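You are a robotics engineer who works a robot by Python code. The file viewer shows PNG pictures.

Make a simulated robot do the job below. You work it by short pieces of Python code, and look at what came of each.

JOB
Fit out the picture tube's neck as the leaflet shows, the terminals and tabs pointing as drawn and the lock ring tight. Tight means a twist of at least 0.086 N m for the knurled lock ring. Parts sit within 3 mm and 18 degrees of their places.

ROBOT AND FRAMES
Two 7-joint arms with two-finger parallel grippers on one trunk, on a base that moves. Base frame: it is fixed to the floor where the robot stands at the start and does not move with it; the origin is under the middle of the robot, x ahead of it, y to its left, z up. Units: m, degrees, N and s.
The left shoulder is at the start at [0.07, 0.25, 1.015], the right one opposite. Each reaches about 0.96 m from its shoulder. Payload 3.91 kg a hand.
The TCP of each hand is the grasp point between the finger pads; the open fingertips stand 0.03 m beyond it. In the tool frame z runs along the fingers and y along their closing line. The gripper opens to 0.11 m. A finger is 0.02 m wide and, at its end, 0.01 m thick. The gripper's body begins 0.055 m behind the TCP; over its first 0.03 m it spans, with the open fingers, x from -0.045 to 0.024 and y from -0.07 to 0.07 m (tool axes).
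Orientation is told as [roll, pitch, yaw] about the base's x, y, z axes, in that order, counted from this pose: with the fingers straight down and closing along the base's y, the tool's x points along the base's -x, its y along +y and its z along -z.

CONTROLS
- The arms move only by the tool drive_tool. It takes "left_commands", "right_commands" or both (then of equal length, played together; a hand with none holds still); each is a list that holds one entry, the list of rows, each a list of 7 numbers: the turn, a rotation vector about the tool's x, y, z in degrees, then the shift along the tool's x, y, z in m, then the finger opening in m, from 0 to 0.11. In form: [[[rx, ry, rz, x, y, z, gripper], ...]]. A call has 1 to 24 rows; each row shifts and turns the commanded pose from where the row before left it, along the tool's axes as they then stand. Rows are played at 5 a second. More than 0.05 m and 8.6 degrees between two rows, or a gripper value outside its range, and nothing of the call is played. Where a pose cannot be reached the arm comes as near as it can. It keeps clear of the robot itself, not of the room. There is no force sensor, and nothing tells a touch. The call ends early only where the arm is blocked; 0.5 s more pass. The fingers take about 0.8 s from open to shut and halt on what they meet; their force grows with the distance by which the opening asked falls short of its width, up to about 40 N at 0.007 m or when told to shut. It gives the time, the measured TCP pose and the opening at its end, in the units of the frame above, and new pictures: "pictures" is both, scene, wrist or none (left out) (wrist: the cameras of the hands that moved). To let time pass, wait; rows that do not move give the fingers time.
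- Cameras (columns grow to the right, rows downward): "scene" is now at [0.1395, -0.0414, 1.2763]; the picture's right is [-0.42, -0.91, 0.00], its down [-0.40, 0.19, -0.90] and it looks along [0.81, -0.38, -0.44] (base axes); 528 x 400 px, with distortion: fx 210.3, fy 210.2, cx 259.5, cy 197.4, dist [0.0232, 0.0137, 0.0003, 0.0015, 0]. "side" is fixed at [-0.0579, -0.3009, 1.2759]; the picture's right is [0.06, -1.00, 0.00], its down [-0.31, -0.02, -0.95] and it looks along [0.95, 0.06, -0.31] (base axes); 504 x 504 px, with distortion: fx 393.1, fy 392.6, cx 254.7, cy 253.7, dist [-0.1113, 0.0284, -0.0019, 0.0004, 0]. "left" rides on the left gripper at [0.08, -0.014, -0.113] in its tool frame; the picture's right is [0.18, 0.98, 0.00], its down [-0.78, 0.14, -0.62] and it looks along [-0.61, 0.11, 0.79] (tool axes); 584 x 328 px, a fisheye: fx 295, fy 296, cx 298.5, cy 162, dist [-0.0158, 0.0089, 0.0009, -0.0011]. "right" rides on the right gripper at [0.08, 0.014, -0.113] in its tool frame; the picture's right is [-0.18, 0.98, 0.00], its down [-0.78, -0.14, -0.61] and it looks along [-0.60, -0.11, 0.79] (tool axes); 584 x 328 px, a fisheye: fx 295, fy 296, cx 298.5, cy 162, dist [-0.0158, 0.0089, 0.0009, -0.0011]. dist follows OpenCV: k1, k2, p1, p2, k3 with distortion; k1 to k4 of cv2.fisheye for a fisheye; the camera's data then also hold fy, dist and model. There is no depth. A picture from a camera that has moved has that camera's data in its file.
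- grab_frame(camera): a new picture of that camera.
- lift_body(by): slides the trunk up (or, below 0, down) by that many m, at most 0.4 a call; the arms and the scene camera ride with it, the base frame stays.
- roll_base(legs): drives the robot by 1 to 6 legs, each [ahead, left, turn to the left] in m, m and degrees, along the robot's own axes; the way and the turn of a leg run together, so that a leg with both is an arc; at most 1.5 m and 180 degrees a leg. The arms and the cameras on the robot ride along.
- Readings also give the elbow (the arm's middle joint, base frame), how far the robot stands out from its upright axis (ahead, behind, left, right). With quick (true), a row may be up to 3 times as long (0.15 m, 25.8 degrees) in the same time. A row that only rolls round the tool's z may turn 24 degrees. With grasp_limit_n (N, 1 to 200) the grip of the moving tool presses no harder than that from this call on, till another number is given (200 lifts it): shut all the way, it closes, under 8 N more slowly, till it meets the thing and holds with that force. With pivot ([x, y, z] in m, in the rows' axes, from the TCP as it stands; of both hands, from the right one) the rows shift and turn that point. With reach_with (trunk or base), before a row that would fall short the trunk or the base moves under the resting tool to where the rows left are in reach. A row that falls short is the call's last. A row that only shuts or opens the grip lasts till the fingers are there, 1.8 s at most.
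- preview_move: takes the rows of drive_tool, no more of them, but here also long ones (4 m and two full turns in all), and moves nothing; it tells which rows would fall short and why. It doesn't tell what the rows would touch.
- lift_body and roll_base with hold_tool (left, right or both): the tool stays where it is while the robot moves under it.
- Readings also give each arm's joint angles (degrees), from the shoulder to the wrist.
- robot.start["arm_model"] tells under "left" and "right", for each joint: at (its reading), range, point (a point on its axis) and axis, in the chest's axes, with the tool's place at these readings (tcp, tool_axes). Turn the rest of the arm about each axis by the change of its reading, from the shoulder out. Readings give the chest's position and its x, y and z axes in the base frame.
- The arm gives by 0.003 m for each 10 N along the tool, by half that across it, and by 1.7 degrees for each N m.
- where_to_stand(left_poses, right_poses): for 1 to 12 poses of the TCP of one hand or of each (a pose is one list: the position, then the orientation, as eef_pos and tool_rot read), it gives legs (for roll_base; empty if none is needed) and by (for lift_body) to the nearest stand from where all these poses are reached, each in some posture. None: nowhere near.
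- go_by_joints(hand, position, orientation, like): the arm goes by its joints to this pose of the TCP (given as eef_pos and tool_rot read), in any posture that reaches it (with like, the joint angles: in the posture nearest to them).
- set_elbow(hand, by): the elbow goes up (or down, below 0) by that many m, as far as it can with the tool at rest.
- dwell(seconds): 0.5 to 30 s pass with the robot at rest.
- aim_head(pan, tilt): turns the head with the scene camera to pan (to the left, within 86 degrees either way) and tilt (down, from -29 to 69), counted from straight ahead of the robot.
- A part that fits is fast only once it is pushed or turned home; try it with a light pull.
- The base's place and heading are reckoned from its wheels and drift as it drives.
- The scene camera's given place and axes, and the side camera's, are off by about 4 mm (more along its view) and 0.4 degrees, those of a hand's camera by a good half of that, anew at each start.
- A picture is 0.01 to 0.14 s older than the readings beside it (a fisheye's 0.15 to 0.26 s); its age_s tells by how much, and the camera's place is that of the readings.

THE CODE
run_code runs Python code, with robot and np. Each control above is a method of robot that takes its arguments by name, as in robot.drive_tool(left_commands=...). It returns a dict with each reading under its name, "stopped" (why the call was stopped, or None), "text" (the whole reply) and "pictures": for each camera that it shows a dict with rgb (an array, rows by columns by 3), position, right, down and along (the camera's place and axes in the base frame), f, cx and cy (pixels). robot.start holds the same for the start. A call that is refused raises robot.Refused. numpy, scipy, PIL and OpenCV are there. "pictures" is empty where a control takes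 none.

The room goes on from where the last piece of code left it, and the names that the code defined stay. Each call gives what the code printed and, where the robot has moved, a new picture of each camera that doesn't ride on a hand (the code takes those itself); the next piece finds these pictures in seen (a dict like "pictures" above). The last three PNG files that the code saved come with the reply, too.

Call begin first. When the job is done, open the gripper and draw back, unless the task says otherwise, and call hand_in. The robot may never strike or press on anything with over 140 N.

Request:
begin()

```text
The code runs in /workdir/runs/start0.
clock: 0.0
left_eef_pos: [0.5634, 0.0267, 1.2099]
left_tool_rot: [0.1, 0.1, 0.1]
left_opening: 0.1102
left_joint angles: [123.6, 12.7, -81.6, 68.0, 116.9, -115.2, 64.0]
left_elbow: [0.3953, 0.3175, 1.2367]
right_eef_pos: [0.443, -0.3719, 1.1667]
right_tool_rot: [0.0, 0.0, -0.1]
right_opening: 0.1101
right_joint angles: [147.1, 60.5, -108.4, 101.5, -55.8, 115.3, -135.7]
right_elbow: [0.1911, -0.59, 1.1894]
trunk travel left (down, up): [-0.45, 0.49]
robot x, y, heading: [0.0012, -0.0003, 0.1]
stands out: [0.617, 0.29, 0.395, 0.67]
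chest position: [0.004, -0.0012, 1.0138]
chest axes: [[1.0, 0.0, -0.0035], [0.0, 1.0, 0.0013], [0.0035, -0.0013, 1.0]]
head pan, tilt: [-25.0, 25.9]
at 0 s; pictures: scene, side
```

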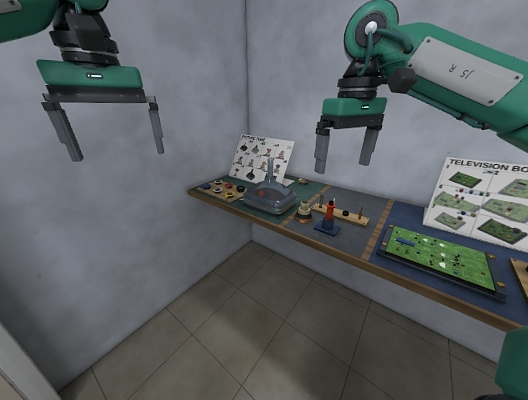

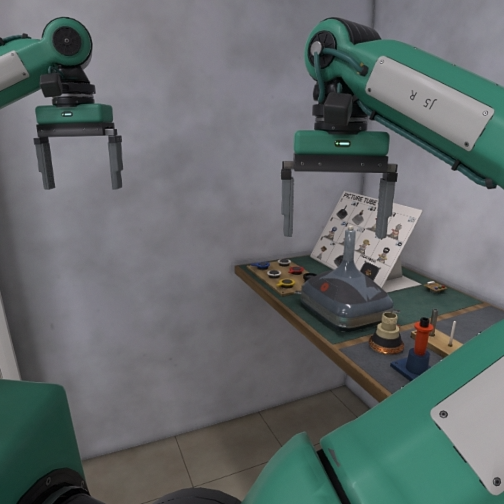

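```python
import json, cv2
from PIL import Image
print(robot.start.keys())
for k,v in robot.start.items():
    if k not in('pictures','text'): print(k,v)
for k,p in robot.start['pictures'].items():
    print(k,{a:b for a,b in p.items() if a!='rgb'})
def save(p,name,box=None,s=3):
    im=p['rgb'] if isinstance(p,dict) else p
    if box: im=im[box[1]:box[3],box[0]:box[2]]
    im=cv2.resize(np.ascontiguousarray(im),None,fx=s,fy=s,interpolation=cv2.INTER_CUBIC)
    Image.fromarray(im).save(name)
save(robot.start['pictures']['side'],'a.png',(230,170,504,400),4)
save(robot.start['pictures']['scene'],'b.png',(180,120,400,260),5)
print([x for x in dir(robot) if not x.startswith('_')])
```

```text
dict_keys(['stopped', 'text', 'clock', 'left_eef_pos', 'left_tool_rot', 'left_opening', 'left_joint angles', 'left_elbow', 'right_eef_pos', 'right_tool_rot', 'right_opening', 'right_joint angles', 'right_elbow', 'trunk travel left (down, up)', 'robot x, y, heading', 'stands out', 'chest position', 'chest axes', 'head pan, tilt', 'pictures', 'arm_model'])
stopped None
clock 0.0
left_eef_pos [0.5634, 0.0267, 1.2099]
left_tool_rot [0.1, 0.1, 0.1]
left_opening 0.1102
left_joint angles [123.6, 12.7, -81.6, 68.0, 116.9, -115.2, 64.0]
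left_elbow [0.3953, 0.3175, 1.2367]
right_eef_pos [0.443, -0.3719, 1.1667]
right_tool_rot [0.0, 0.0, -0.1]
right_opening 0.1101
right_joint angles [147.1, 60.5, -108.4, 101.5, -55.8, 115.3, -135.7]
right_elbow [0.1911, -0.59, 1.1894]
trunk travel left (down, up) [-0.45, 0.49]
robot x, y, heading [0.0012, -0.0003, 0.1]
stands out [0.617, 0.29, 0.395, 0.67]
chest position [0.004, -0.0012, 1.0138]
chest axes [[1.0, 0.0, -0.0035], [0.0, 1.0, 0.0013], [0.0035, -0.0013, 1.0]]
head pan, tilt [-25.0, 25.9]
arm_model {'left': {'at': [123.57, 12.66, -81.65, 68.0, 116.86, -115.16, 63.98], 'range': [[-66.0, 170.0], [-23.0, 147.0], [-147.0, 147.0], [2.0, 144.0], [-164.0, 164.0], [-115.0, 115.0], [-172.0, 172.0]], 'point': [[0.0665, 0.1758, 0.0003], [0.0665, 0.2514, 0.0002], [0.1638, 0.2778, 0.0653], [0.3929, 0.3201, 0.2219], [0.4541, 0.2352, 0.2808], [0.5537, 0.0308, 0.3885], [0.554, 0.0307, 0.3335]], 'axis': [[0.0, -1.0, 0.0013], [-0.5559, 0.0011, 0.8312], [-0.811, -0.22, -0.5421], [0.5765, -0.1429, -0.8045], [-0.3961, 0.8123, -0.4281], [-0.898, -0.4399, -0.0037], [-0.0048, 0.0013, 1.0]], 'slides': [False, False, False, False, False, False, False], 'tcp': [0.5546, 0.0306, 0.1985], 'tool_axes': [[-1.0, -0.0014, -0.0048], [-0.0013, 1.0, -0.0013], [0.0048, -0.0013, -1.0]]}, 'right': {'at': [147.05, 60.5, -108.36, 101.54, -55.83, 115.29, -135.68], 'range': [[-66.0, 170.0], [-23.0, 147.0], [-147.0, 147.0], [2.0, 144.0], [-164.0, 164.0], [-115.0, 115.0], [-172.0, 172.0]], 'point': [[0.0665, -0.173, 0.0008], [0.0665, -0.2486, 0.0009], [0.0984, -0.353, 0.0507], [0.1873, -0.5872, 0.1775], [0.2716, -0.5275, 0.2387], [0.4336, -0.3683, 0.3469], [0.434, -0.3684, 0.2919]], 'axis': [[0.0, -1.0, 0.0013], [0.8411, -0.0007, -0.5409], [0.2664, -0.8698, 0.4153], [-0.65, 0.1561, 0.7438], [0.6441, 0.6326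, 0.4301], [-0.6988, 0.7153, -0.0057], [0.0062, -0.0019, -1.0]], 'slides': [False, False, False, False, False, False, False], 'tcp': [0.4348, -0.3686, 0.1569], 'tool_axes': [[-1.0, -0.0003, -0.0062], [-0.0003, 1.0, -0.0019], [0.0062, -0.0019, -1.0]]}}
scene {'position': array([ 0.1395, -0.0414,  1.2763]), 'right': array([-4.226e-01, -9.063e-01,  2.000e-04]), 'down': array([-0.3993,  0.1859, -0.8978]), 'along': array([ 0.8136, -0.3795, -0.4405]), 'f': 210.3, 'cx': 259.5, 'cy': 197.4, 'fy': 210.2, 'dist': array([0.0232, 0.0137, 0.0003, 0.0015, 0.    ]), 'model': 'radial', 'age_s': 0.102}
right {'position': array([ 0.3623, -0.3568,  1.2811]), 'right': array([0.179 , 0.9839, 0.0016]), 'down': array([ 0.7753, -0.142 ,  0.6154]), 'along': array([ 0.6057, -0.1089, -0.7882]), 'f': 295.0, 'cx': 298.5, 'cy': 162.0, 'fy': 296.0, 'dist': array([-0.0158,  0.0089,  0.0009, -0.0011]), 'model': 'fisheye', 'age_s': 0.19}
left {'position': array([0.4848, 0.0134, 1.3226]), 'right': array([-0.1799,  0.9837,  0.0019]), 'down': array([0.7759, 0.1407, 0.6149]), 'along': array([ 0.6046,  0.1122, -0.7886]), 'f': 295.0, 'cx': 298.5, 'cy': 162.0, 'fy': 296.0, 'dist': array([-0.0158,  0.0089,  0.0009, -0.0011]), 'model': 'fisheye', 'age_s': 0.232}
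side {'position': array([-0.0579, -0.3009,  1.2759]), 'right': array([ 0.0599, -0.9982,  0.    ]), 'down': array([-0.3086, -0.0185, -0.951 ]), 'along': array([ 0.9493,  0.057 , -0.3092]), 'f': 393.1, 'cx': 254.7, 'cy': 253.7, 'fy': 392.6, 'dist': array([-0.1113,  0.0284, -0.0019,  0.0004,  0.    ]), 'model': 'radial', 'age_s': 0.105}
['Refused', 'start']
at 0 s; pictures: a.png, b.png
```

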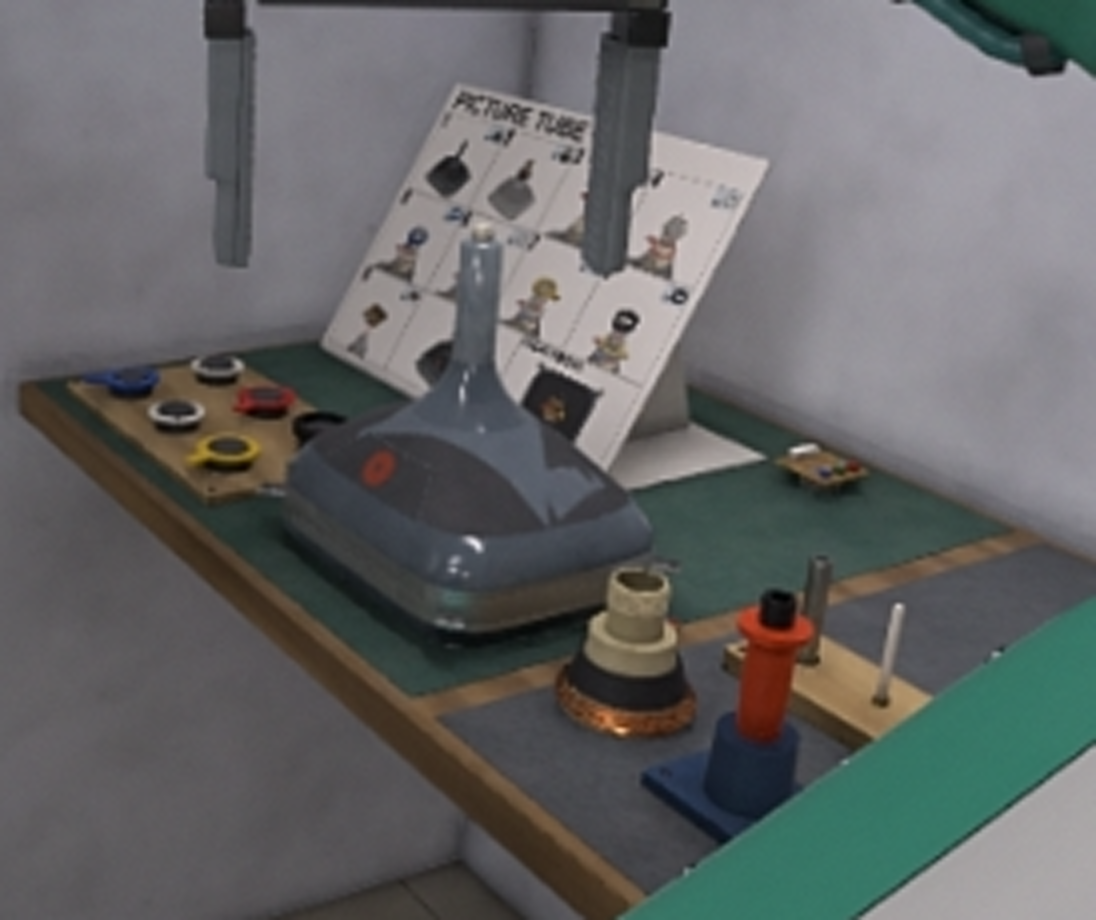

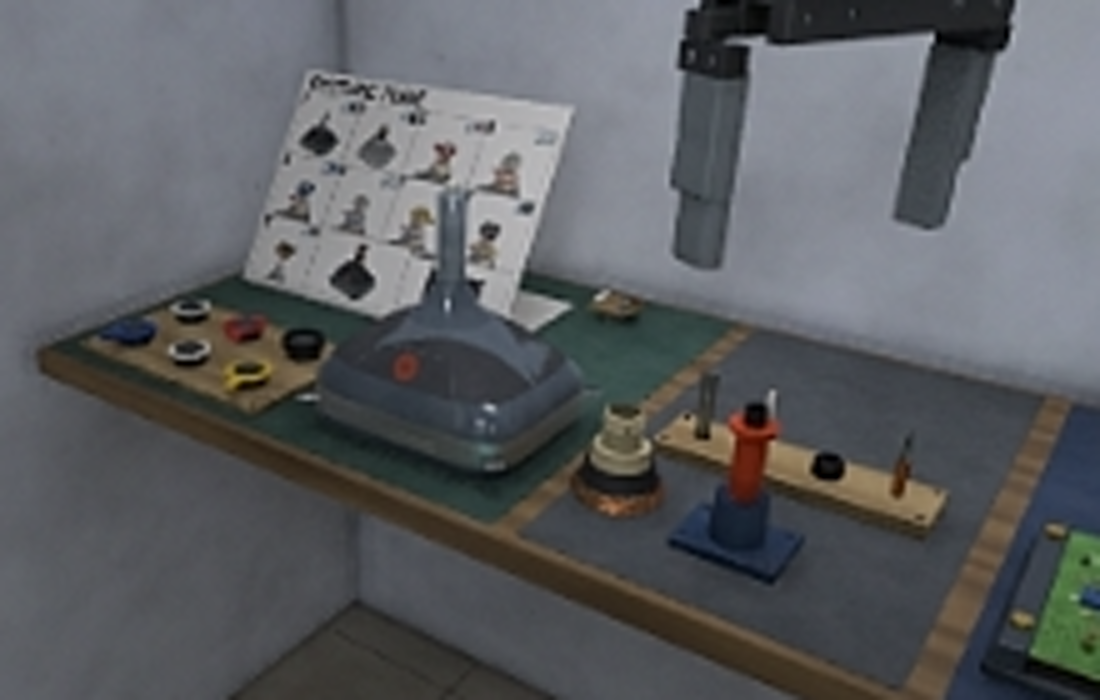

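```python
from scipy.spatial.transform import Rotation as Rot
def Kof(p): return np.array([[p['f'],0,p['cx']],[0,p.get('fy',p['f']),p['cy']],[0,0,1.]])
def axes(p):
    M=np.array([p['right'],p['down'],p['along']],float).T
    U,_,Vt=np.linalg.svd(M); return U@Vt
def ray(p,u,v):
    pt=np.array([[[u,v]]],float)
    if p['model']=='fisheye': n=cv2.fisheye.undistortPoints(pt,Kof(p),np.array(p['dist'],float))[0,0]
    else: n=cv2.undistortPointsIter(pt,Kof(p),np.array(p['dist'],float),None,None,(3,50,1e-9))[0,0]
    d=axes(p)@np.array([n[0],n[1],1.]); return np.array(p['position'],float),d/np.linalg.norm(d)
def proj(p,X):
    X=np.atleast_2d(np.array(X,float)); c=(X-p['position'])@axes(p)
    if p['model']=='fisheye':
        r=np.hypot(c[:,0],c[:,1]); th=np.arctan2(r,c[:,2]); k=p['dist']
        td=th*(1+k[0]*th**2+k[1]*th**4+k[2]*th**6+k[3]*th**8); s=td/np.maximum(r,1e-12)
        return np.stack([p['f']*c[:,0]*s+p['cx'],p['fy']*c[:,1]*s+p['cy']],1)
    return cv2.projectPoints(c,np.zeros(3),np.zeros(3),Kof(p),np.array(p['dist'],float))[0][:,0]
def tri(obs):
    A=np.zeros((3,3));b=np.zeros(3);R=[]
    for p,u,v in obs:
        o,d=ray(p,u,v);M=np.eye(3)-np.outer(d,d);A+=M;b+=M@o;R.append((o,d))
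    X=np.linalg.solve(A,b)
    return X,[round(float(np.linalg.norm(np.cross(X-o,d))),4) for o,d in R]
def onz(p,u,v,z):
    o,d=ray(p,u,v);return o+d*(z-o[2])/d[2]
np.set_printoptions(precision=4,suppress=True,linewidth=150)
S0=robot.start['pictures']['side'];C0=robot.start['pictures']['scene']
def sa(x,y):return (S0,230+x/4-.4,170+y/4-.4)
def sb(x,y):return (C0,180+x/5-.4,120+y/5-.4)
for n,a,b in [('corner',(22,383),(40,350)),('necktop',(482,228),(453,190)),('anode',(377,468),(405,367)),('yoke top',(638,578),(624,411)),('tooltop',(778,596),(755,408)),('blue',(130,380),(130,330)),('yellow',(228,450),(250,375)),('black',(320,425),(303,342)),('socket',(825,465),(618,302)),('leafTL',(458,85),(306,70)),('leafTR',(768,160),(574,105)),('leafBL',(321,345),(243,278)),('matcorner',(412,697),(490,520)),('matback',(1015,530),(733,322))]:
    print(n,*tri([sa(*a),sb(*b)]))
save(robot.start['pictures']['right'],'a.png',None,2)
save(robot.start['pictures']['left'],'b.png',None,2)
```

```text
corner [ 1.3705 -0.1389  0.7612] [0.0004, 0.0004]
necktop [ 1.0032 -0.5002  1.0105] [0.0035, 0.0035]
anode [ 0.969  -0.4341  0.8487] [0.0008, 0.0008]
yoke top [ 0.8141 -0.5778  0.8429] [0.0003, 0.0003]
tooltop [ 0.7033 -0.6197  0.8883] [0.0004, 0.0004]
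blue [ 1.3563 -0.2445  0.7728] [0.0007, 0.0007]
yellow [ 1.1541 -0.3337  0.7829] [0.0012, 0.0012]
black [ 1.2005 -0.4129  0.7891] [0.0009, 0.0009]
socket [ 1.1849 -0.8442  0.7696] [0.0021, 0.0021]
leafTL [ 1.6112 -0.5792  1.0201] [0.0011, 0.0011]
leafTR [ 1.2085 -0.769   1.0258] [0.0012, 0.0012]
leafBL [ 1.5208 -0.4387  0.7566] [0.0001, 0.0001]
matcorner [ 0.8191 -0.4469  0.7567] [0.0032, 0.0032]
matback [ 1.1239 -0.9871  0.7388] [0.0024, 0.0024]
at 0 s; pictures: a.png, b.png
```

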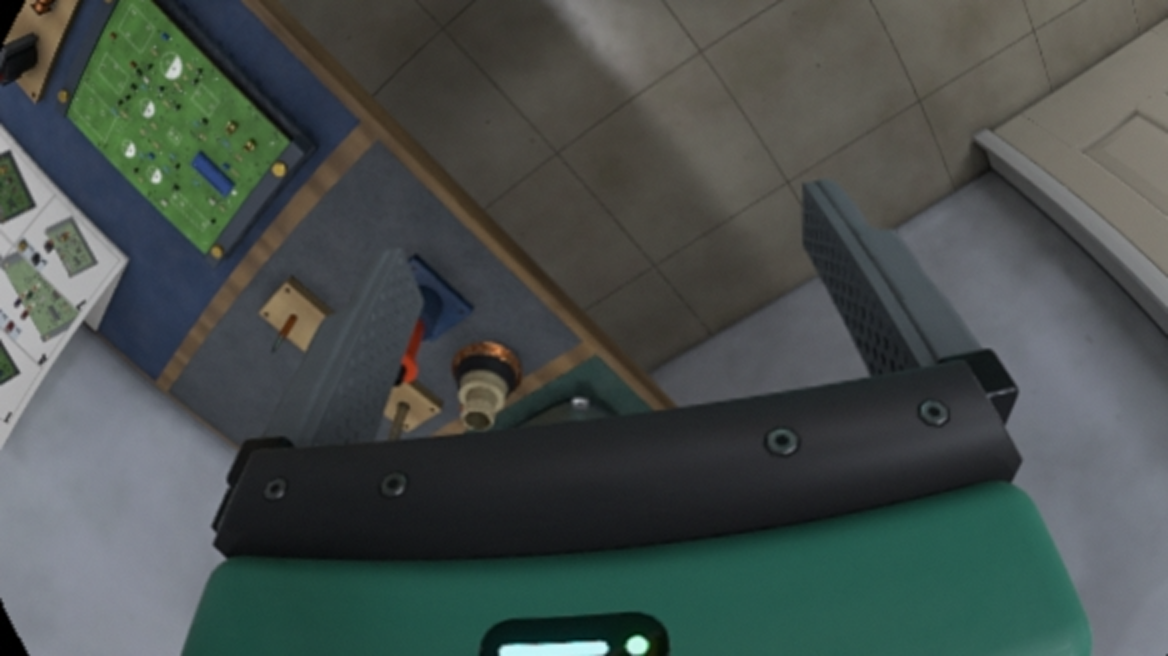

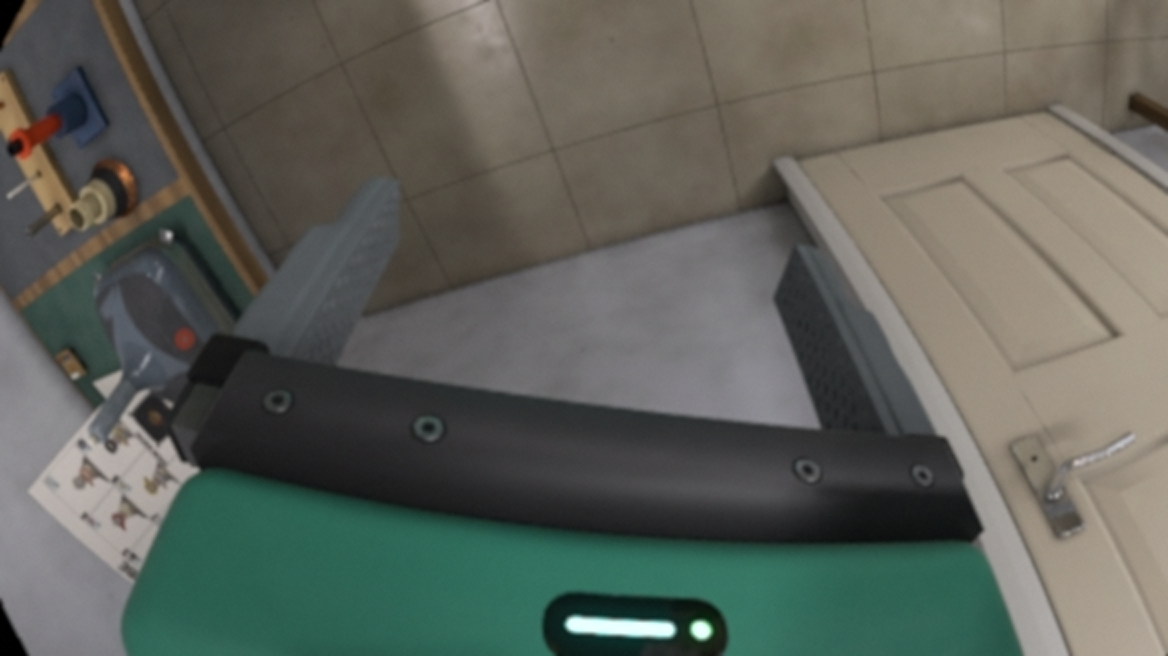

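```python
for uv in [(251,240),(60,395),(150,321),(400,317),(330,280)]:
    print(uv,onz(C0,*uv,0))
for uv in [(188,190),(275,224),(370,265),(520,332),(330,186),(395,201)]:
    print(uv,onz(C0,*uv,0.755))
r=robot.aim_head(pan=30,tilt=40); P1=r['pictures']['scene']; save(P1,'a.png',None,2)
r=robot.aim_head(pan=-70,tilt=40); P2=r['pictures']['scene']; save(P2,'b.png',None,2)
r=robot.aim_head(pan=-25,tilt=65); P3=r['pictures']['scene']; save(P3,'c.png',None,2)
print(r['text'])
```

```text
(251, 240) [ 1.6776 -0.6674  0.    ]
(60, 395) [1.0093 0.5718 0.    ]
(150, 321) [1.2033 0.2147 0.    ]
(400, 317) [ 0.572  -1.2192  0.    ]
(330, 280) [ 0.9756 -1.0234  0.    ]
(188, 190) [ 1.3774 -0.1412  0.755 ]
(275, 224) [ 0.8284 -0.4392  0.755 ]
(370, 265) [ 0.4755 -0.6094  0.755 ]
(520, 332) [ 0.1896 -0.7422  0.755 ]
(330, 186) [ 1.0629 -0.9621  0.755 ]
(395, 201) [ 0.756  -1.1312  0.755 ]
clock: 5.3
left_eef_pos: [0.5631, 0.0278, 1.2081]
left_tool_rot: [0.1, 0.2, 0.1]
left_opening: 0.1102
left_joint angles: [123.6, 12.7, -81.6, 68.0, 116.9, -115.3, 63.9]
left_elbow: [0.3946, 0.318, 1.2343]
right_eef_pos: [0.4433, -0.3721, 1.1664]
right_tool_rot: [0.1, 0.1, -0.1]
right_opening: 0.1101
right_joint angles: [147.0, 60.5, -108.3, 101.5, -55.8, 115.3, -135.7]
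right_elbow: [0.1932, -0.5883, 1.1907]
trunk travel left (down, up): [-0.45, 0.49]
robot x, y, heading: [0.0012, -0.0003, 0.1]
stands out: [0.617, 0.29, 0.395, 0.67]
chest position: [0.004, -0.0012, 1.0138]
chest axes: [[1.0, 0.0, -0.0035], [0.0, 1.0, 0.0013], [0.0035, -0.0013, 1.0]]
head pan, tilt: [-25.0, 64.9]
at 5 s; pictures: scene, side, a.png, b.png, c.png
```

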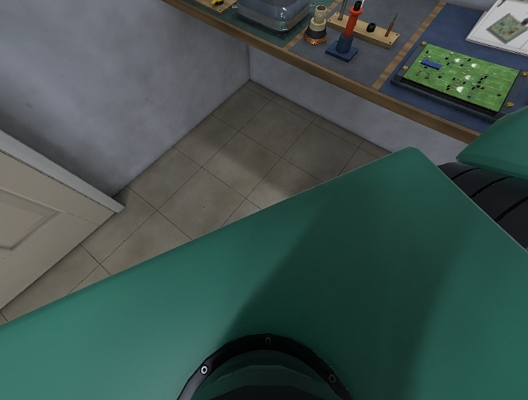

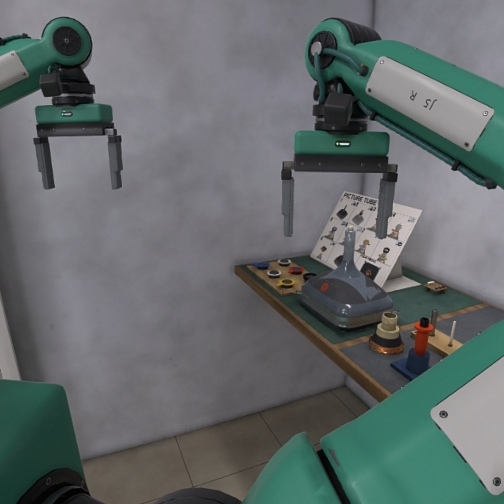

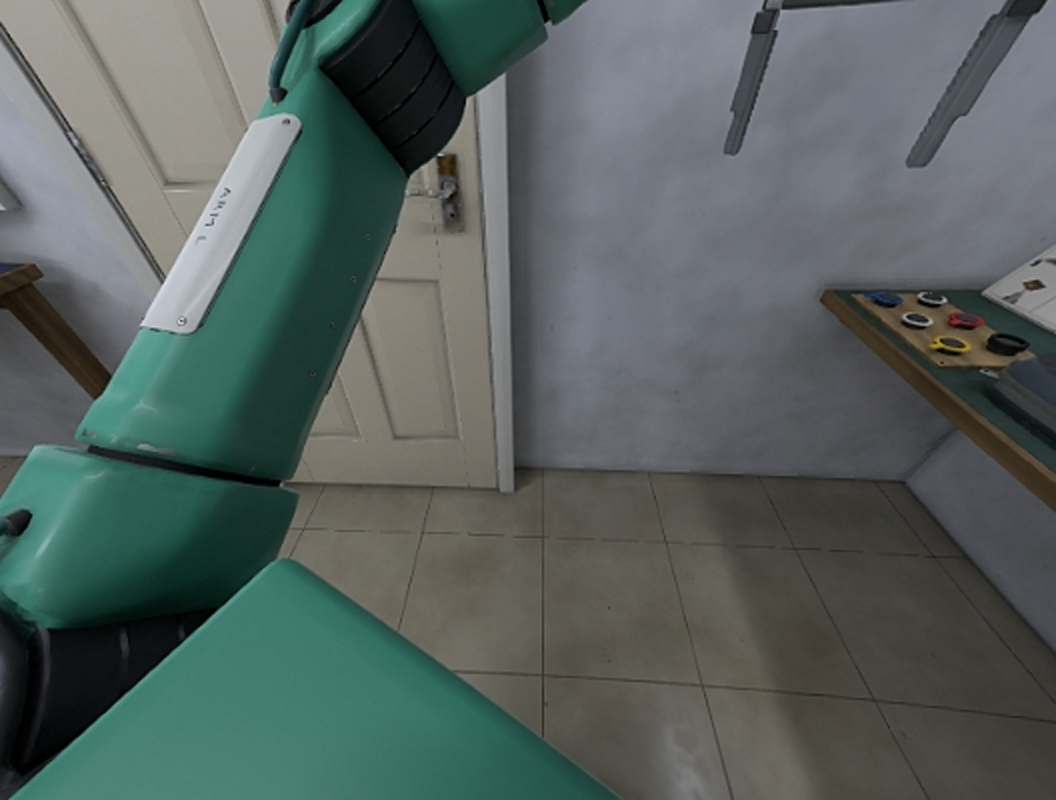

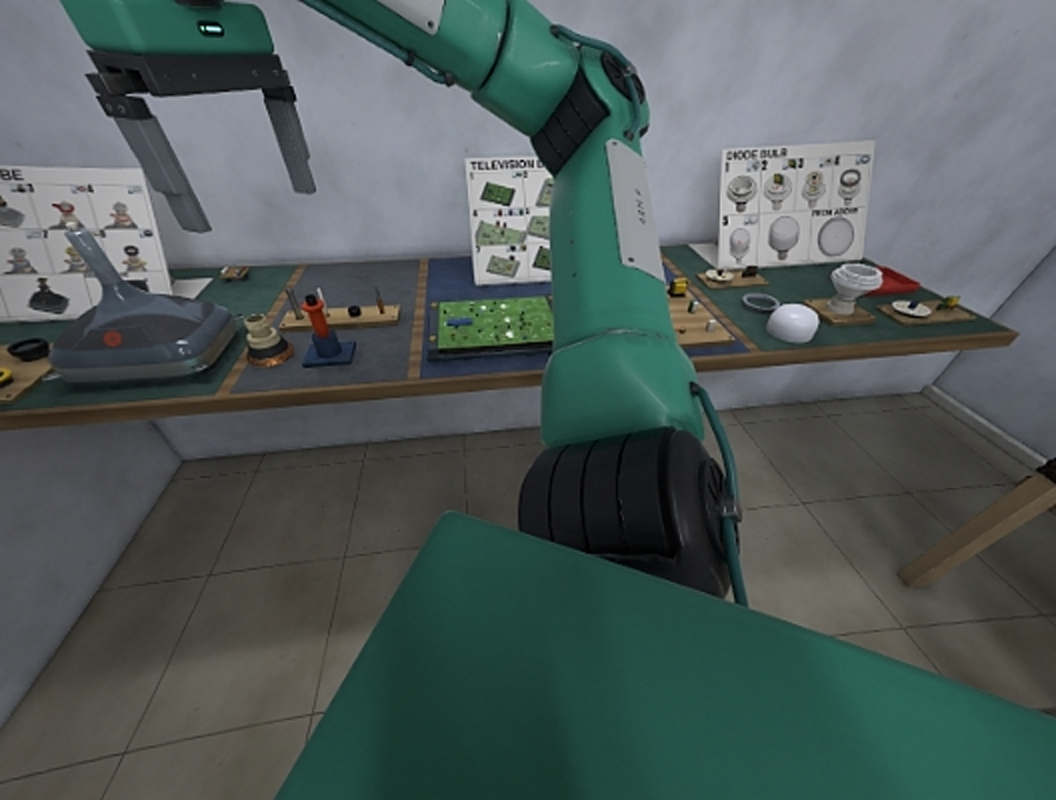

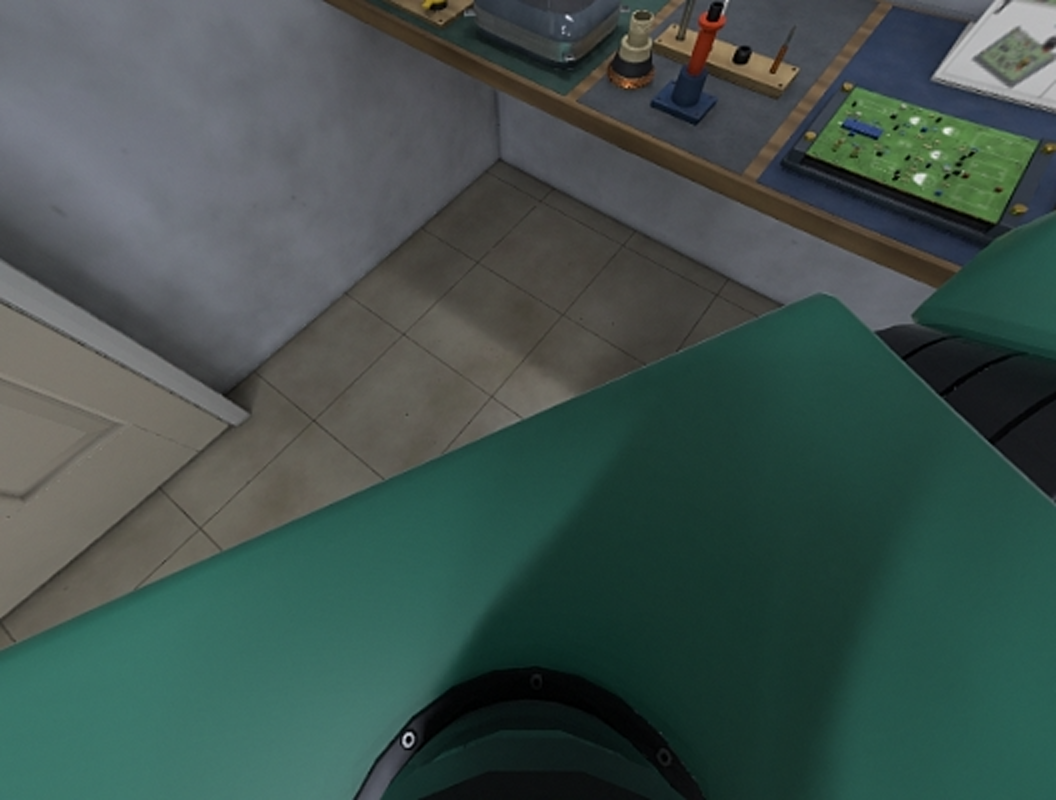

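```python
print(onz(P2,456,293,0), onz(P2,462,193,0))
r=robot.aim_head(pan=10,tilt=35)
r=robot.roll_base(legs=[[0.35,0.0,0],[0,0,-62.5]])
print(r['text'])
x,y,h=r['robot x, y, heading']
H=np.radians(-62.5); A_=np.array([np.cos(H),np.sin(H),0]); L_=np.array([-np.sin(H),np.cos(H),0]); Z_=np.array([0,0,1.])
MB=np.stack([A_,L_,Z_],1)
def W(a,l,z): return MB@np.array([a,l,z],float)
def Bf(X): return np.array(X,float)@MB
cur=Bf([x,y,0]); print(cur)
r=robot.roll_base(legs=[[0.27-cur[0],0.55-cur[1],0]])
print(r['text'])
save(r['pictures']['scene'],'a.png',None,2)
```

```text
[-0.791  -1.0579  0.    ] [-1.1373 -2.1781  0.    ]
clock: 11.8
left_eef_pos: [0.6263, -0.4913, 1.2092]
left_tool_rot: [0.2, 0.1, -63.3]
left_opening: 0.1102
left_joint angles: [123.6, 12.7, -81.7, 67.9, 116.9, -115.3, 63.9]
left_elbow: [0.8146, -0.2117, 1.2374]
right_eef_pos: [0.2133, -0.5611, 1.1664]
right_tool_rot: [0.3, 0.1, -63.4]
right_opening: 0.1101
right_joint angles: [147.0, 60.5, -108.3, 101.5, -55.8, 115.2, -135.7]
right_elbow: [-0.0894, -0.4348, 1.189]
trunk travel left (down, up): [-0.45, 0.49]
robot x, y, heading: [0.3518, -0.0, -63.4]
stands out: [0.617, 0.29, 0.394, 0.671]
chest position: [0.3487, -0.0021, 1.0155]
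chest axes: [[0.446, -0.895, -0.0033], [0.895, 0.446, 0.002], [-0.0003, -0.0038, 1.0]]
head pan, tilt: [9.9, 35.1]
[0.1624 0.3121 0.    ]
clock: 14.1
left_eef_pos: [0.8903, -0.4779, 1.2088]
left_tool_rot: [0.1, 0.1, -63.3]
left_opening: 0.1102
left_joint angles: [123.6, 12.7, -81.7, 67.9, 116.9, -115.3, 64.0]
left_elbow: [1.0757, -0.197, 1.2346]
right_eef_pos: [0.4806, -0.548, 1.1668]
right_tool_rot: [0.2, 0.1, -63.4]
right_opening: 0.1101
right_joint angles: [147.0, 60.5, -108.3, 101.5, -55.8, 115.3, -135.7]
right_elbow: [0.1705, -0.4196, 1.1919]
trunk travel left (down, up): [-0.45, 0.49]
robot x, y, heading: [0.614, 0.0156, -63.4]
stands out: [0.618, 0.29, 0.396, 0.669]
chest position: [0.6162, 0.0112, 1.016]
chest axes: [[0.4455, -0.8953, -0.0038], [0.8953, 0.4455, 0.0007], [0.0011, -0.0037, 1.0]]
head pan, tilt: [9.9, 35.1]
at 14 s; pictures: scene, side, a.png
```

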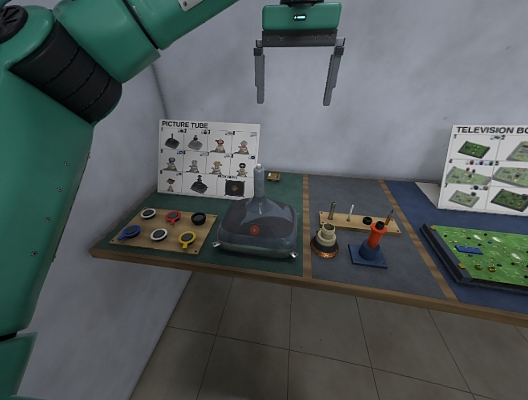

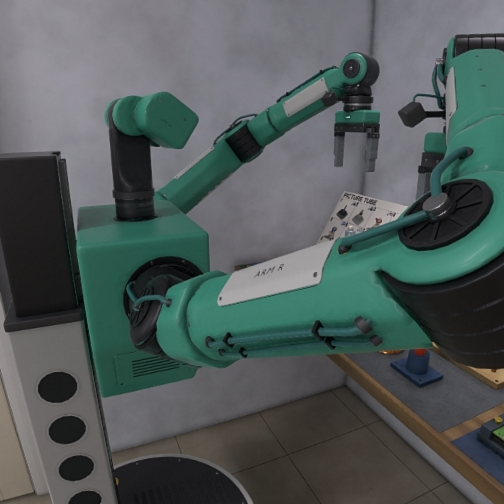

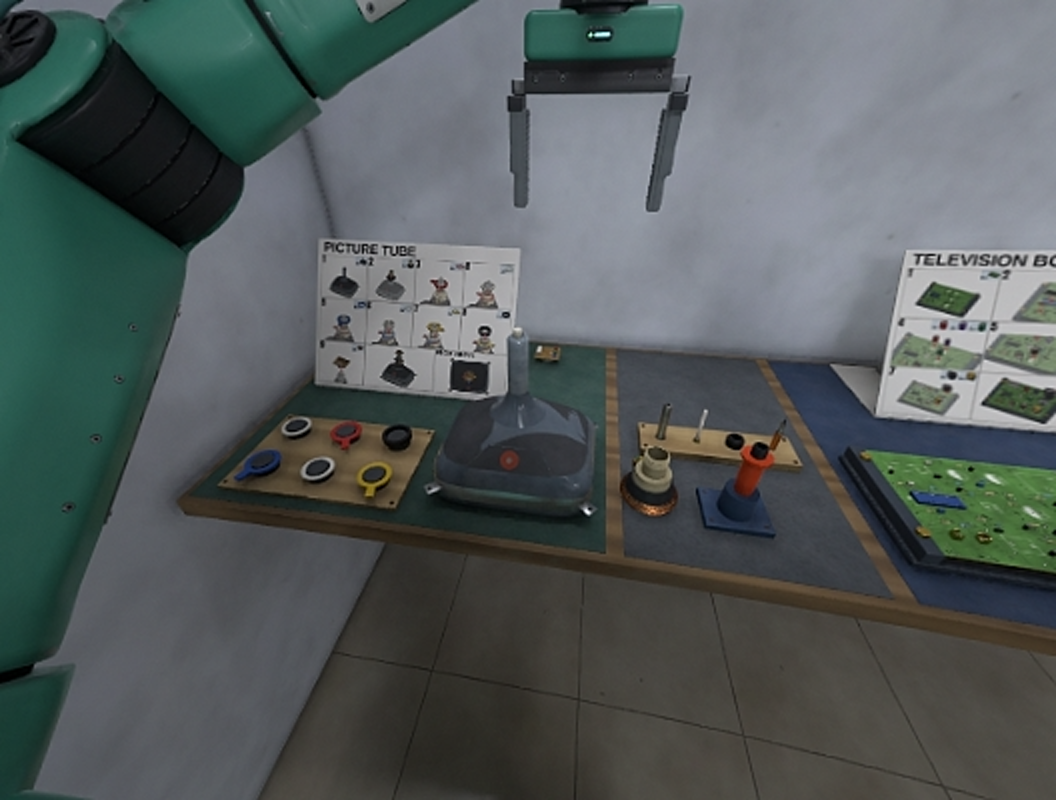

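```python
R0=np.diag([-1.,1,-1])
ST={}
def upd(r):
    ST.update({k:v for k,v in r.items() if k not in('pictures',)}); return r
upd(r)
def rotW(rpy): return Rot.from_euler('xyz',rpy,degrees=True).as_matrix()@R0
def pose(h):
    return Bf(ST[h+'_eef_pos']), MB.T@rotW(ST[h+'_tool_rot'])
def RB(yaw=0,pitch=0,roll=0):
    # pitch>0: fingers lean forward (away from camera side); bench frame
    return Rot.from_euler('xyz',[roll,-pitch,yaw],degrees=True).as_matrix()@R0
def ypr(R):
    e=Rot.from_matrix(R@R0).as_euler('xyz',degrees=True); return np.array([e[2],-e[1],e[0]])
def toW(p,R): return list(W(*p))+list(Rot.from_matrix(MB@R@R0).as_euler('xyz',degrees=True))
GR={'left':0.11,'right':0.11}
def mkrows(p0,R0_,p1,R1,g,step=0.03,astep=7.,nmin=1):
    rv=Rot.from_matrix(R0_.T@R1).as_rotvec()
    n=max(nmin,int(np.ceil(np.linalg.norm(p1-p0)/step-1e-9)),int(np.ceil(np.degrees(np.linalg.norm(rv))/astep-1e-9)))
    rows=[];Rc=R0_.copy();dR=Rot.from_rotvec(rv/n).as_matrix()
    for i in range(n):
        rows.append([float(x) for x in list(np.degrees(rv/n))+list(Rc.T@((p1-p0)/n))+[g]]);Rc=Rc@dR
    return rows
def stat(h):
    p,R=pose(h)
    print(h,'p',p,'ypr',ypr(R).round(1),'open',ST[h+'_opening'],'elb',Bf(ST[h+'_elbow']).round(3),'q',ST[h+'_joint angles'],'t',ST['clock'],'STOP' if ST['stopped'] else '',ST['stopped'] or '')
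def play(h,rows,**kw):
    for i in range(0,len(rows),24):
        r=upd(robot.drive_tool(**{h+'_commands':[rows[i:i+24]]},**kw))
        if r['stopped'] or 'short' in r['text']: print('!!',r['stopped'],[l for l in r['text'].split('\n') if 'short' in l]);break
    return r
def go(h,p=None,R=None,g=None,step=0.03,astep=7.,pv=False,quiet=False,**kw):
    p0,Rc=pose(h)
    p=p0 if p is None else np.array(p,float); R=Rc if R is None else R
    if g is not None and not pv: GR[h]=g
    rows=mkrows(p0,Rc,p,R,GR[h],step,astep)
    if pv:
        r=robot.preview_move(**{h+'_commands':[rows[:24]]}); print(len(rows),r['text']);return r
    r=play(h,rows,**kw)
    if not quiet: stat(h)
    return r
def toB(p):
    q=dict(p)
    for k in('position','right','down','along'): q[k]=Bf(p[k])
    return q
PICS=[]
def grab(c):
    r=robot.grab_frame(camera=c); p=toB(r['pictures'][c]); p['cam']=c
    if c in('left','right'): p['tool']=pose(c)
    PICS.append(p); return p
stat('left');stat('right')
go('left',[0.95,0.78,1.13],RB(0,35),pv=True)
s=grab('scene')
for n,uv in [('corner',(90,250)),('e2',(303,281)),('e3',(500,309)),('leafBL',(157.5,192)),('leafBR',(252,200))]: print(n,onz(s,*uv,0.755))
```

```text
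left p [0.835  0.569  1.2088] ypr [-0.8 -0.1  0.1] open 0.1102 elb [0.671 0.863 1.235] q [123.6, 12.7, -81.7, 67.9, 116.9, -115.3, 64.0] t 14.1  
right p [0.708  0.1733 1.1668] ypr [-0.9 -0.1  0.2] open 0.1101 elb [ 0.451 -0.043  1.192] q [147.0, 60.5, -108.3, 101.5, -55.8, 115.3, -135.7] t 14.1  
9 every row is in reach
corner [0.7691 1.1427 0.755 ]
e2 [0.7586 0.5018 0.755 ]
e3 [0.7671 0.0619 0.755 ]
leafBL [1.094  1.1166 0.755 ]
leafBR [1.0983 0.703  0.755 ]
at 14 s; pictures: scene, side
```

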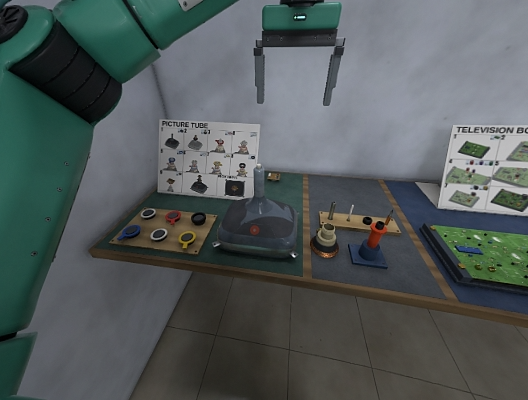

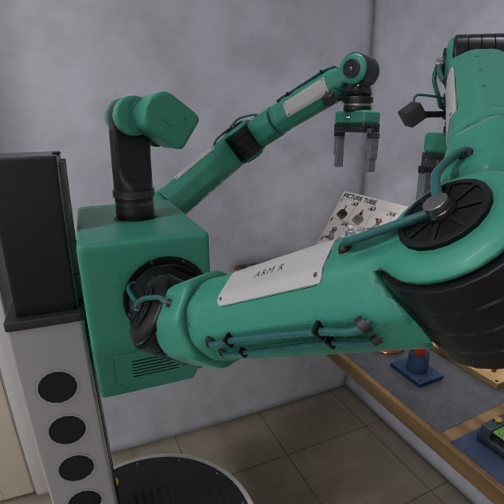

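```python
go('left',[0.92,0.72,1.16],RB(0,25))
go('left',[0.99,0.88,1.06],RB(0,35))
p=grab('left'); save(p,'a.png',None,2.5)
```

```text
left p [0.9168 0.7225 1.1615] ypr [-0.2 25.1 -0.2] open 0.1102 elb [0.619 1.005 1.226] q [129.0, 34.3, -98.5, 86.6, 101.2, -90.2, 52.3] t 16.5  
left p [0.9898 0.8802 1.0607] ypr [-0.2 34.7  0.1] open 0.1102 elb [0.585 1.093 1.144] q [119.9, 51.0, -103.0, 89.5, 86.4, -73.5, 40.2] t 18.4
at 18 s; pictures: scene, side, a.png
```

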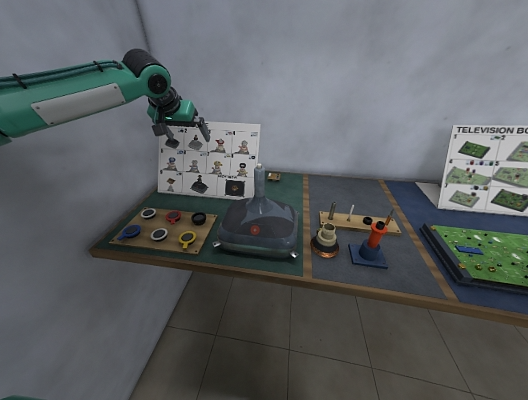

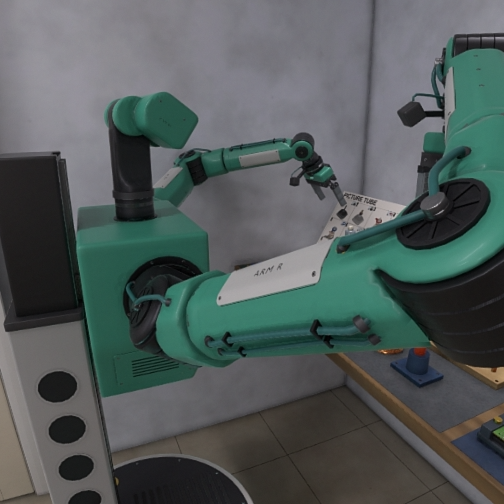

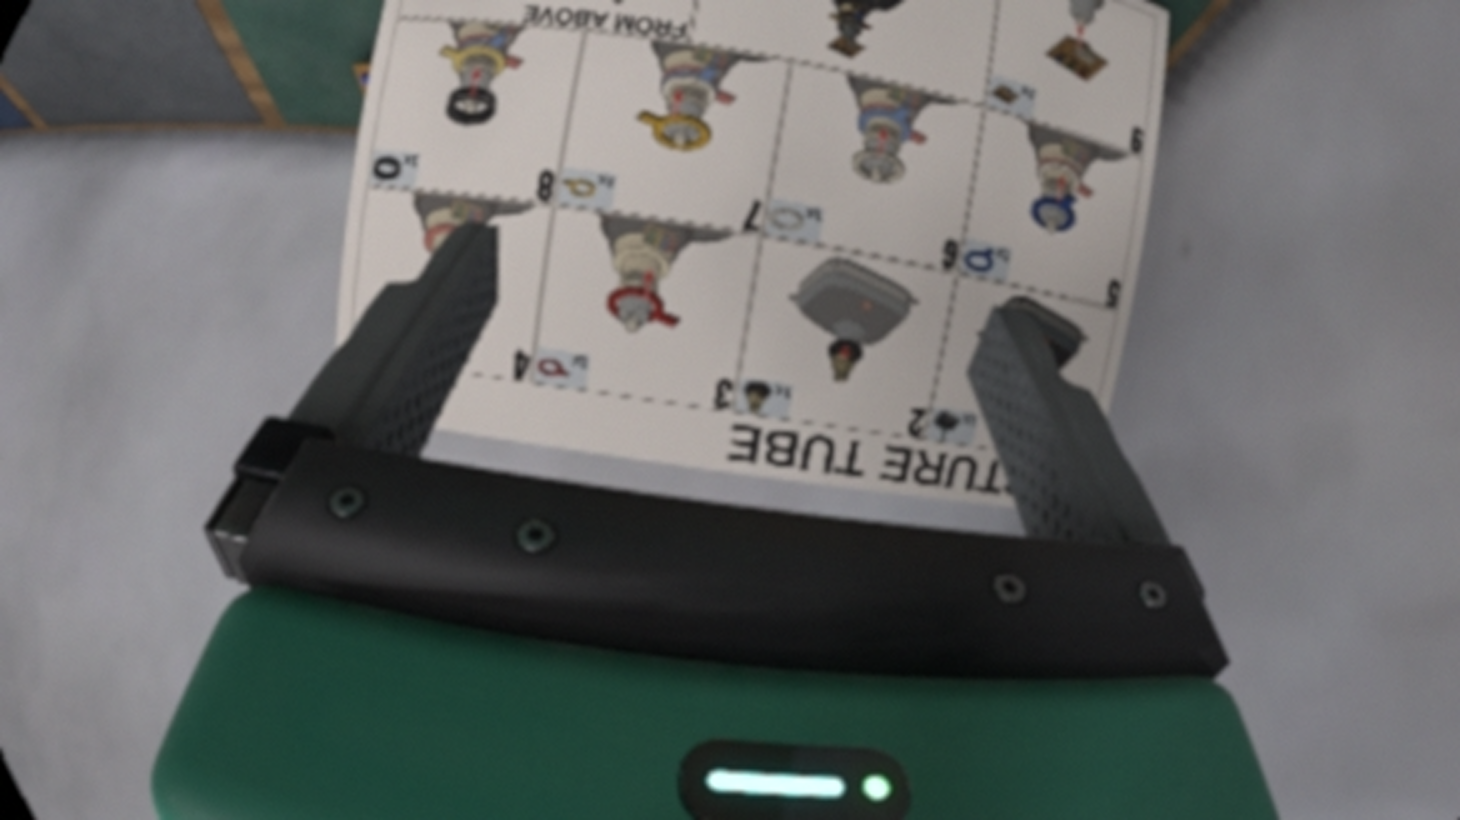

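```python
r=upd(robot.roll_base(legs=[[0,-0.12,0]],hold_tool='left')); stat('left'); stat('right'); print(r['robot x, y, heading'],r['stands out'])
def rect(p,o,ex,ey,w,h,res):
    xs=(np.arange(int(w/res))+.5)*res; ys=(np.arange(int(h/res))+.5)*res
    X,Y=np.meshgrid(xs,ys); P=np.array(o)+X[...,None]*np.array(ex)+Y[...,None]*np.array(ey)
    uv=proj(p,P.reshape(-1,3)).reshape(X.shape+(2,)).astype(np.float32)
    return cv2.remap(p['rgb'],uv[...,0],uv[...,1],cv2.INTER_CUBIC)
LO=np.array([1.258,1.13,1.02]); LEX=np.array([0,-1.,0]); LEY=np.array([-0.533,0,-0.846])
p=grab('left')
save(rect(p,LO,LEX,LEY,0.45,0.33,0.00035),'a.png',None,1)
```

```text
left p [0.9892 0.8847 1.0607] ypr [ 0.1 34.7  0.1] open 0.1102 elb [0.542 1.01  1.121] q [120.2, 59.0, -103.6, 82.3, 89.3, -72.5, 24.5] t 21.5  
right p [0.7064 0.0563 1.1671] ypr [-0.9 -0.1 -0. ] open 0.1101 elb [ 0.449 -0.159  1.189] q [147.0, 60.5, -108.3, 101.4, -55.8, 115.3, -135.8] t 21.5  
[0.5102, -0.0391, -63.6] [0.739, 0.29, 0.656, 0.668]
at 21 s; pictures: scene, side, a.png
```

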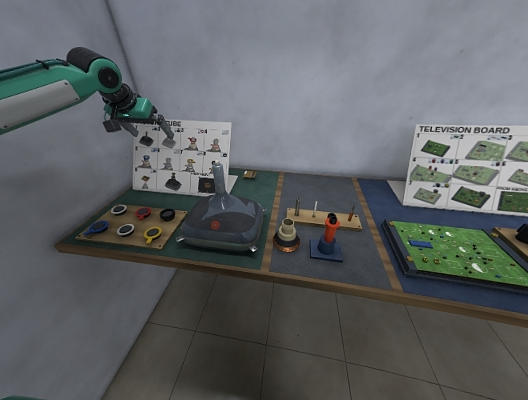

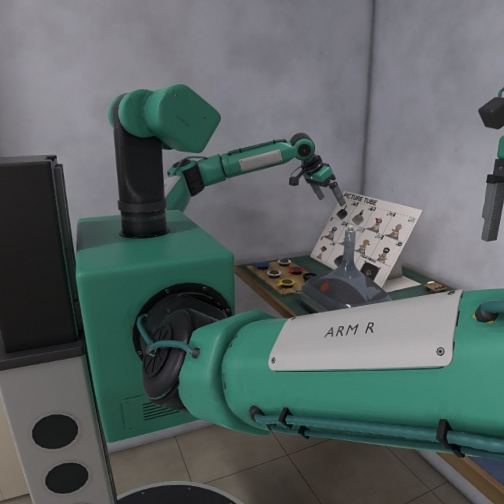

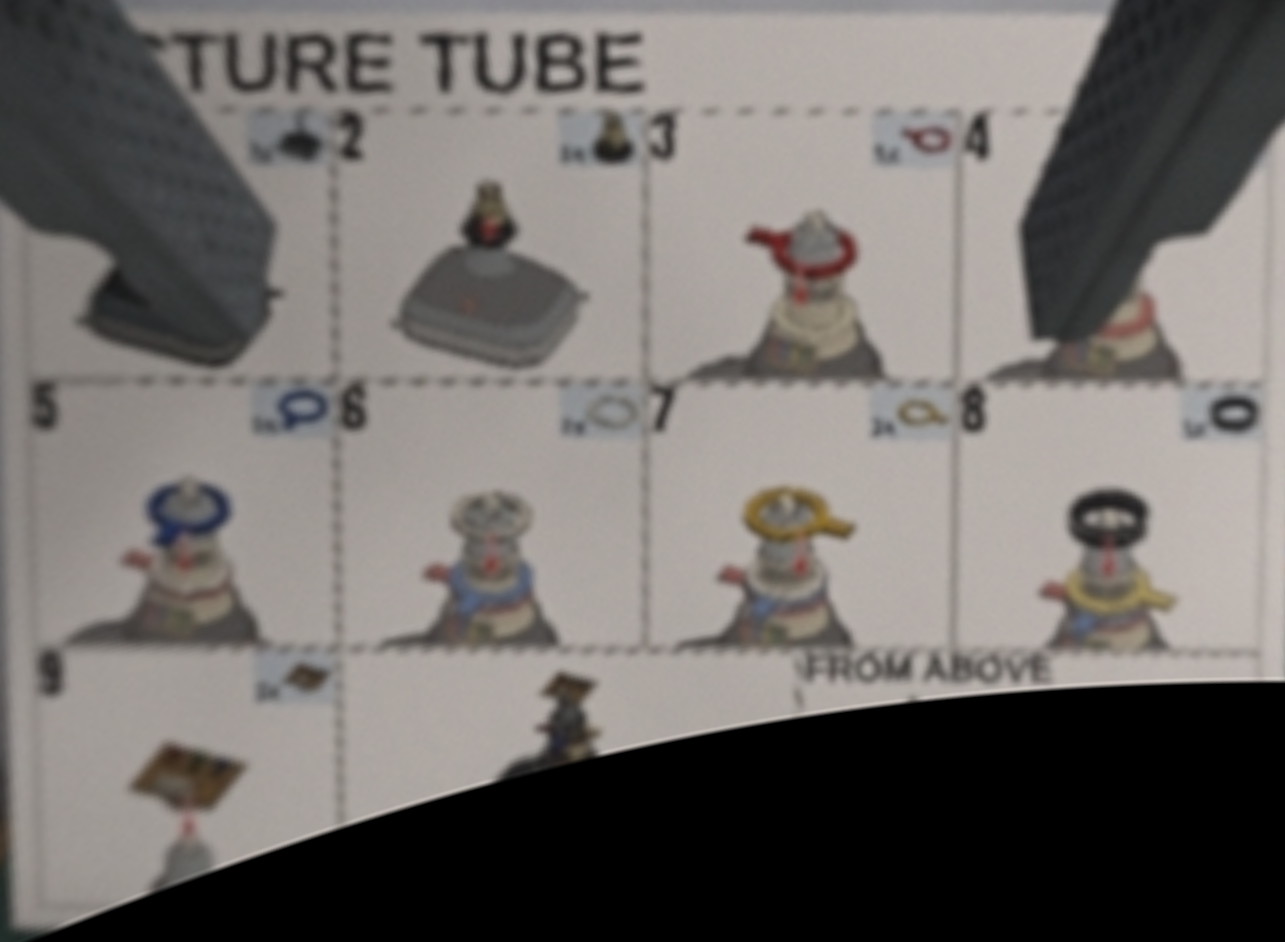

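```python
go('left',[1.02,0.83,0.96],RB(0,25))
go('left',[1.06,0.81,0.87],RB(0,20))
p=grab('left'); save(p,'a.png',None,2)
save(rect(p,LO+LEX*0.2+LEY*0.19,LEX,LEY,0.25,0.15,0.0002),'b.png',None,1)
```

```text
left p [1.0222 0.8291 0.9615] ypr [ 0.  24.8 -0.1] open 0.1102 elb [0.598 0.977 1.106] q [111.6, 50.8, -106.1, 77.9, 91.5, -71.3, 28.2] t 23.3  
left p [1.0572 0.8084 0.868 ] ypr [ 0.1 19.8  0.1] open 0.1102 elb [0.643 0.94  1.073] q [102.3, 43.8, -106.8, 68.5, 92.4, -67.4, 26.1] t 24.6
at 25 s; pictures: scene, side, a.png, b.png
```

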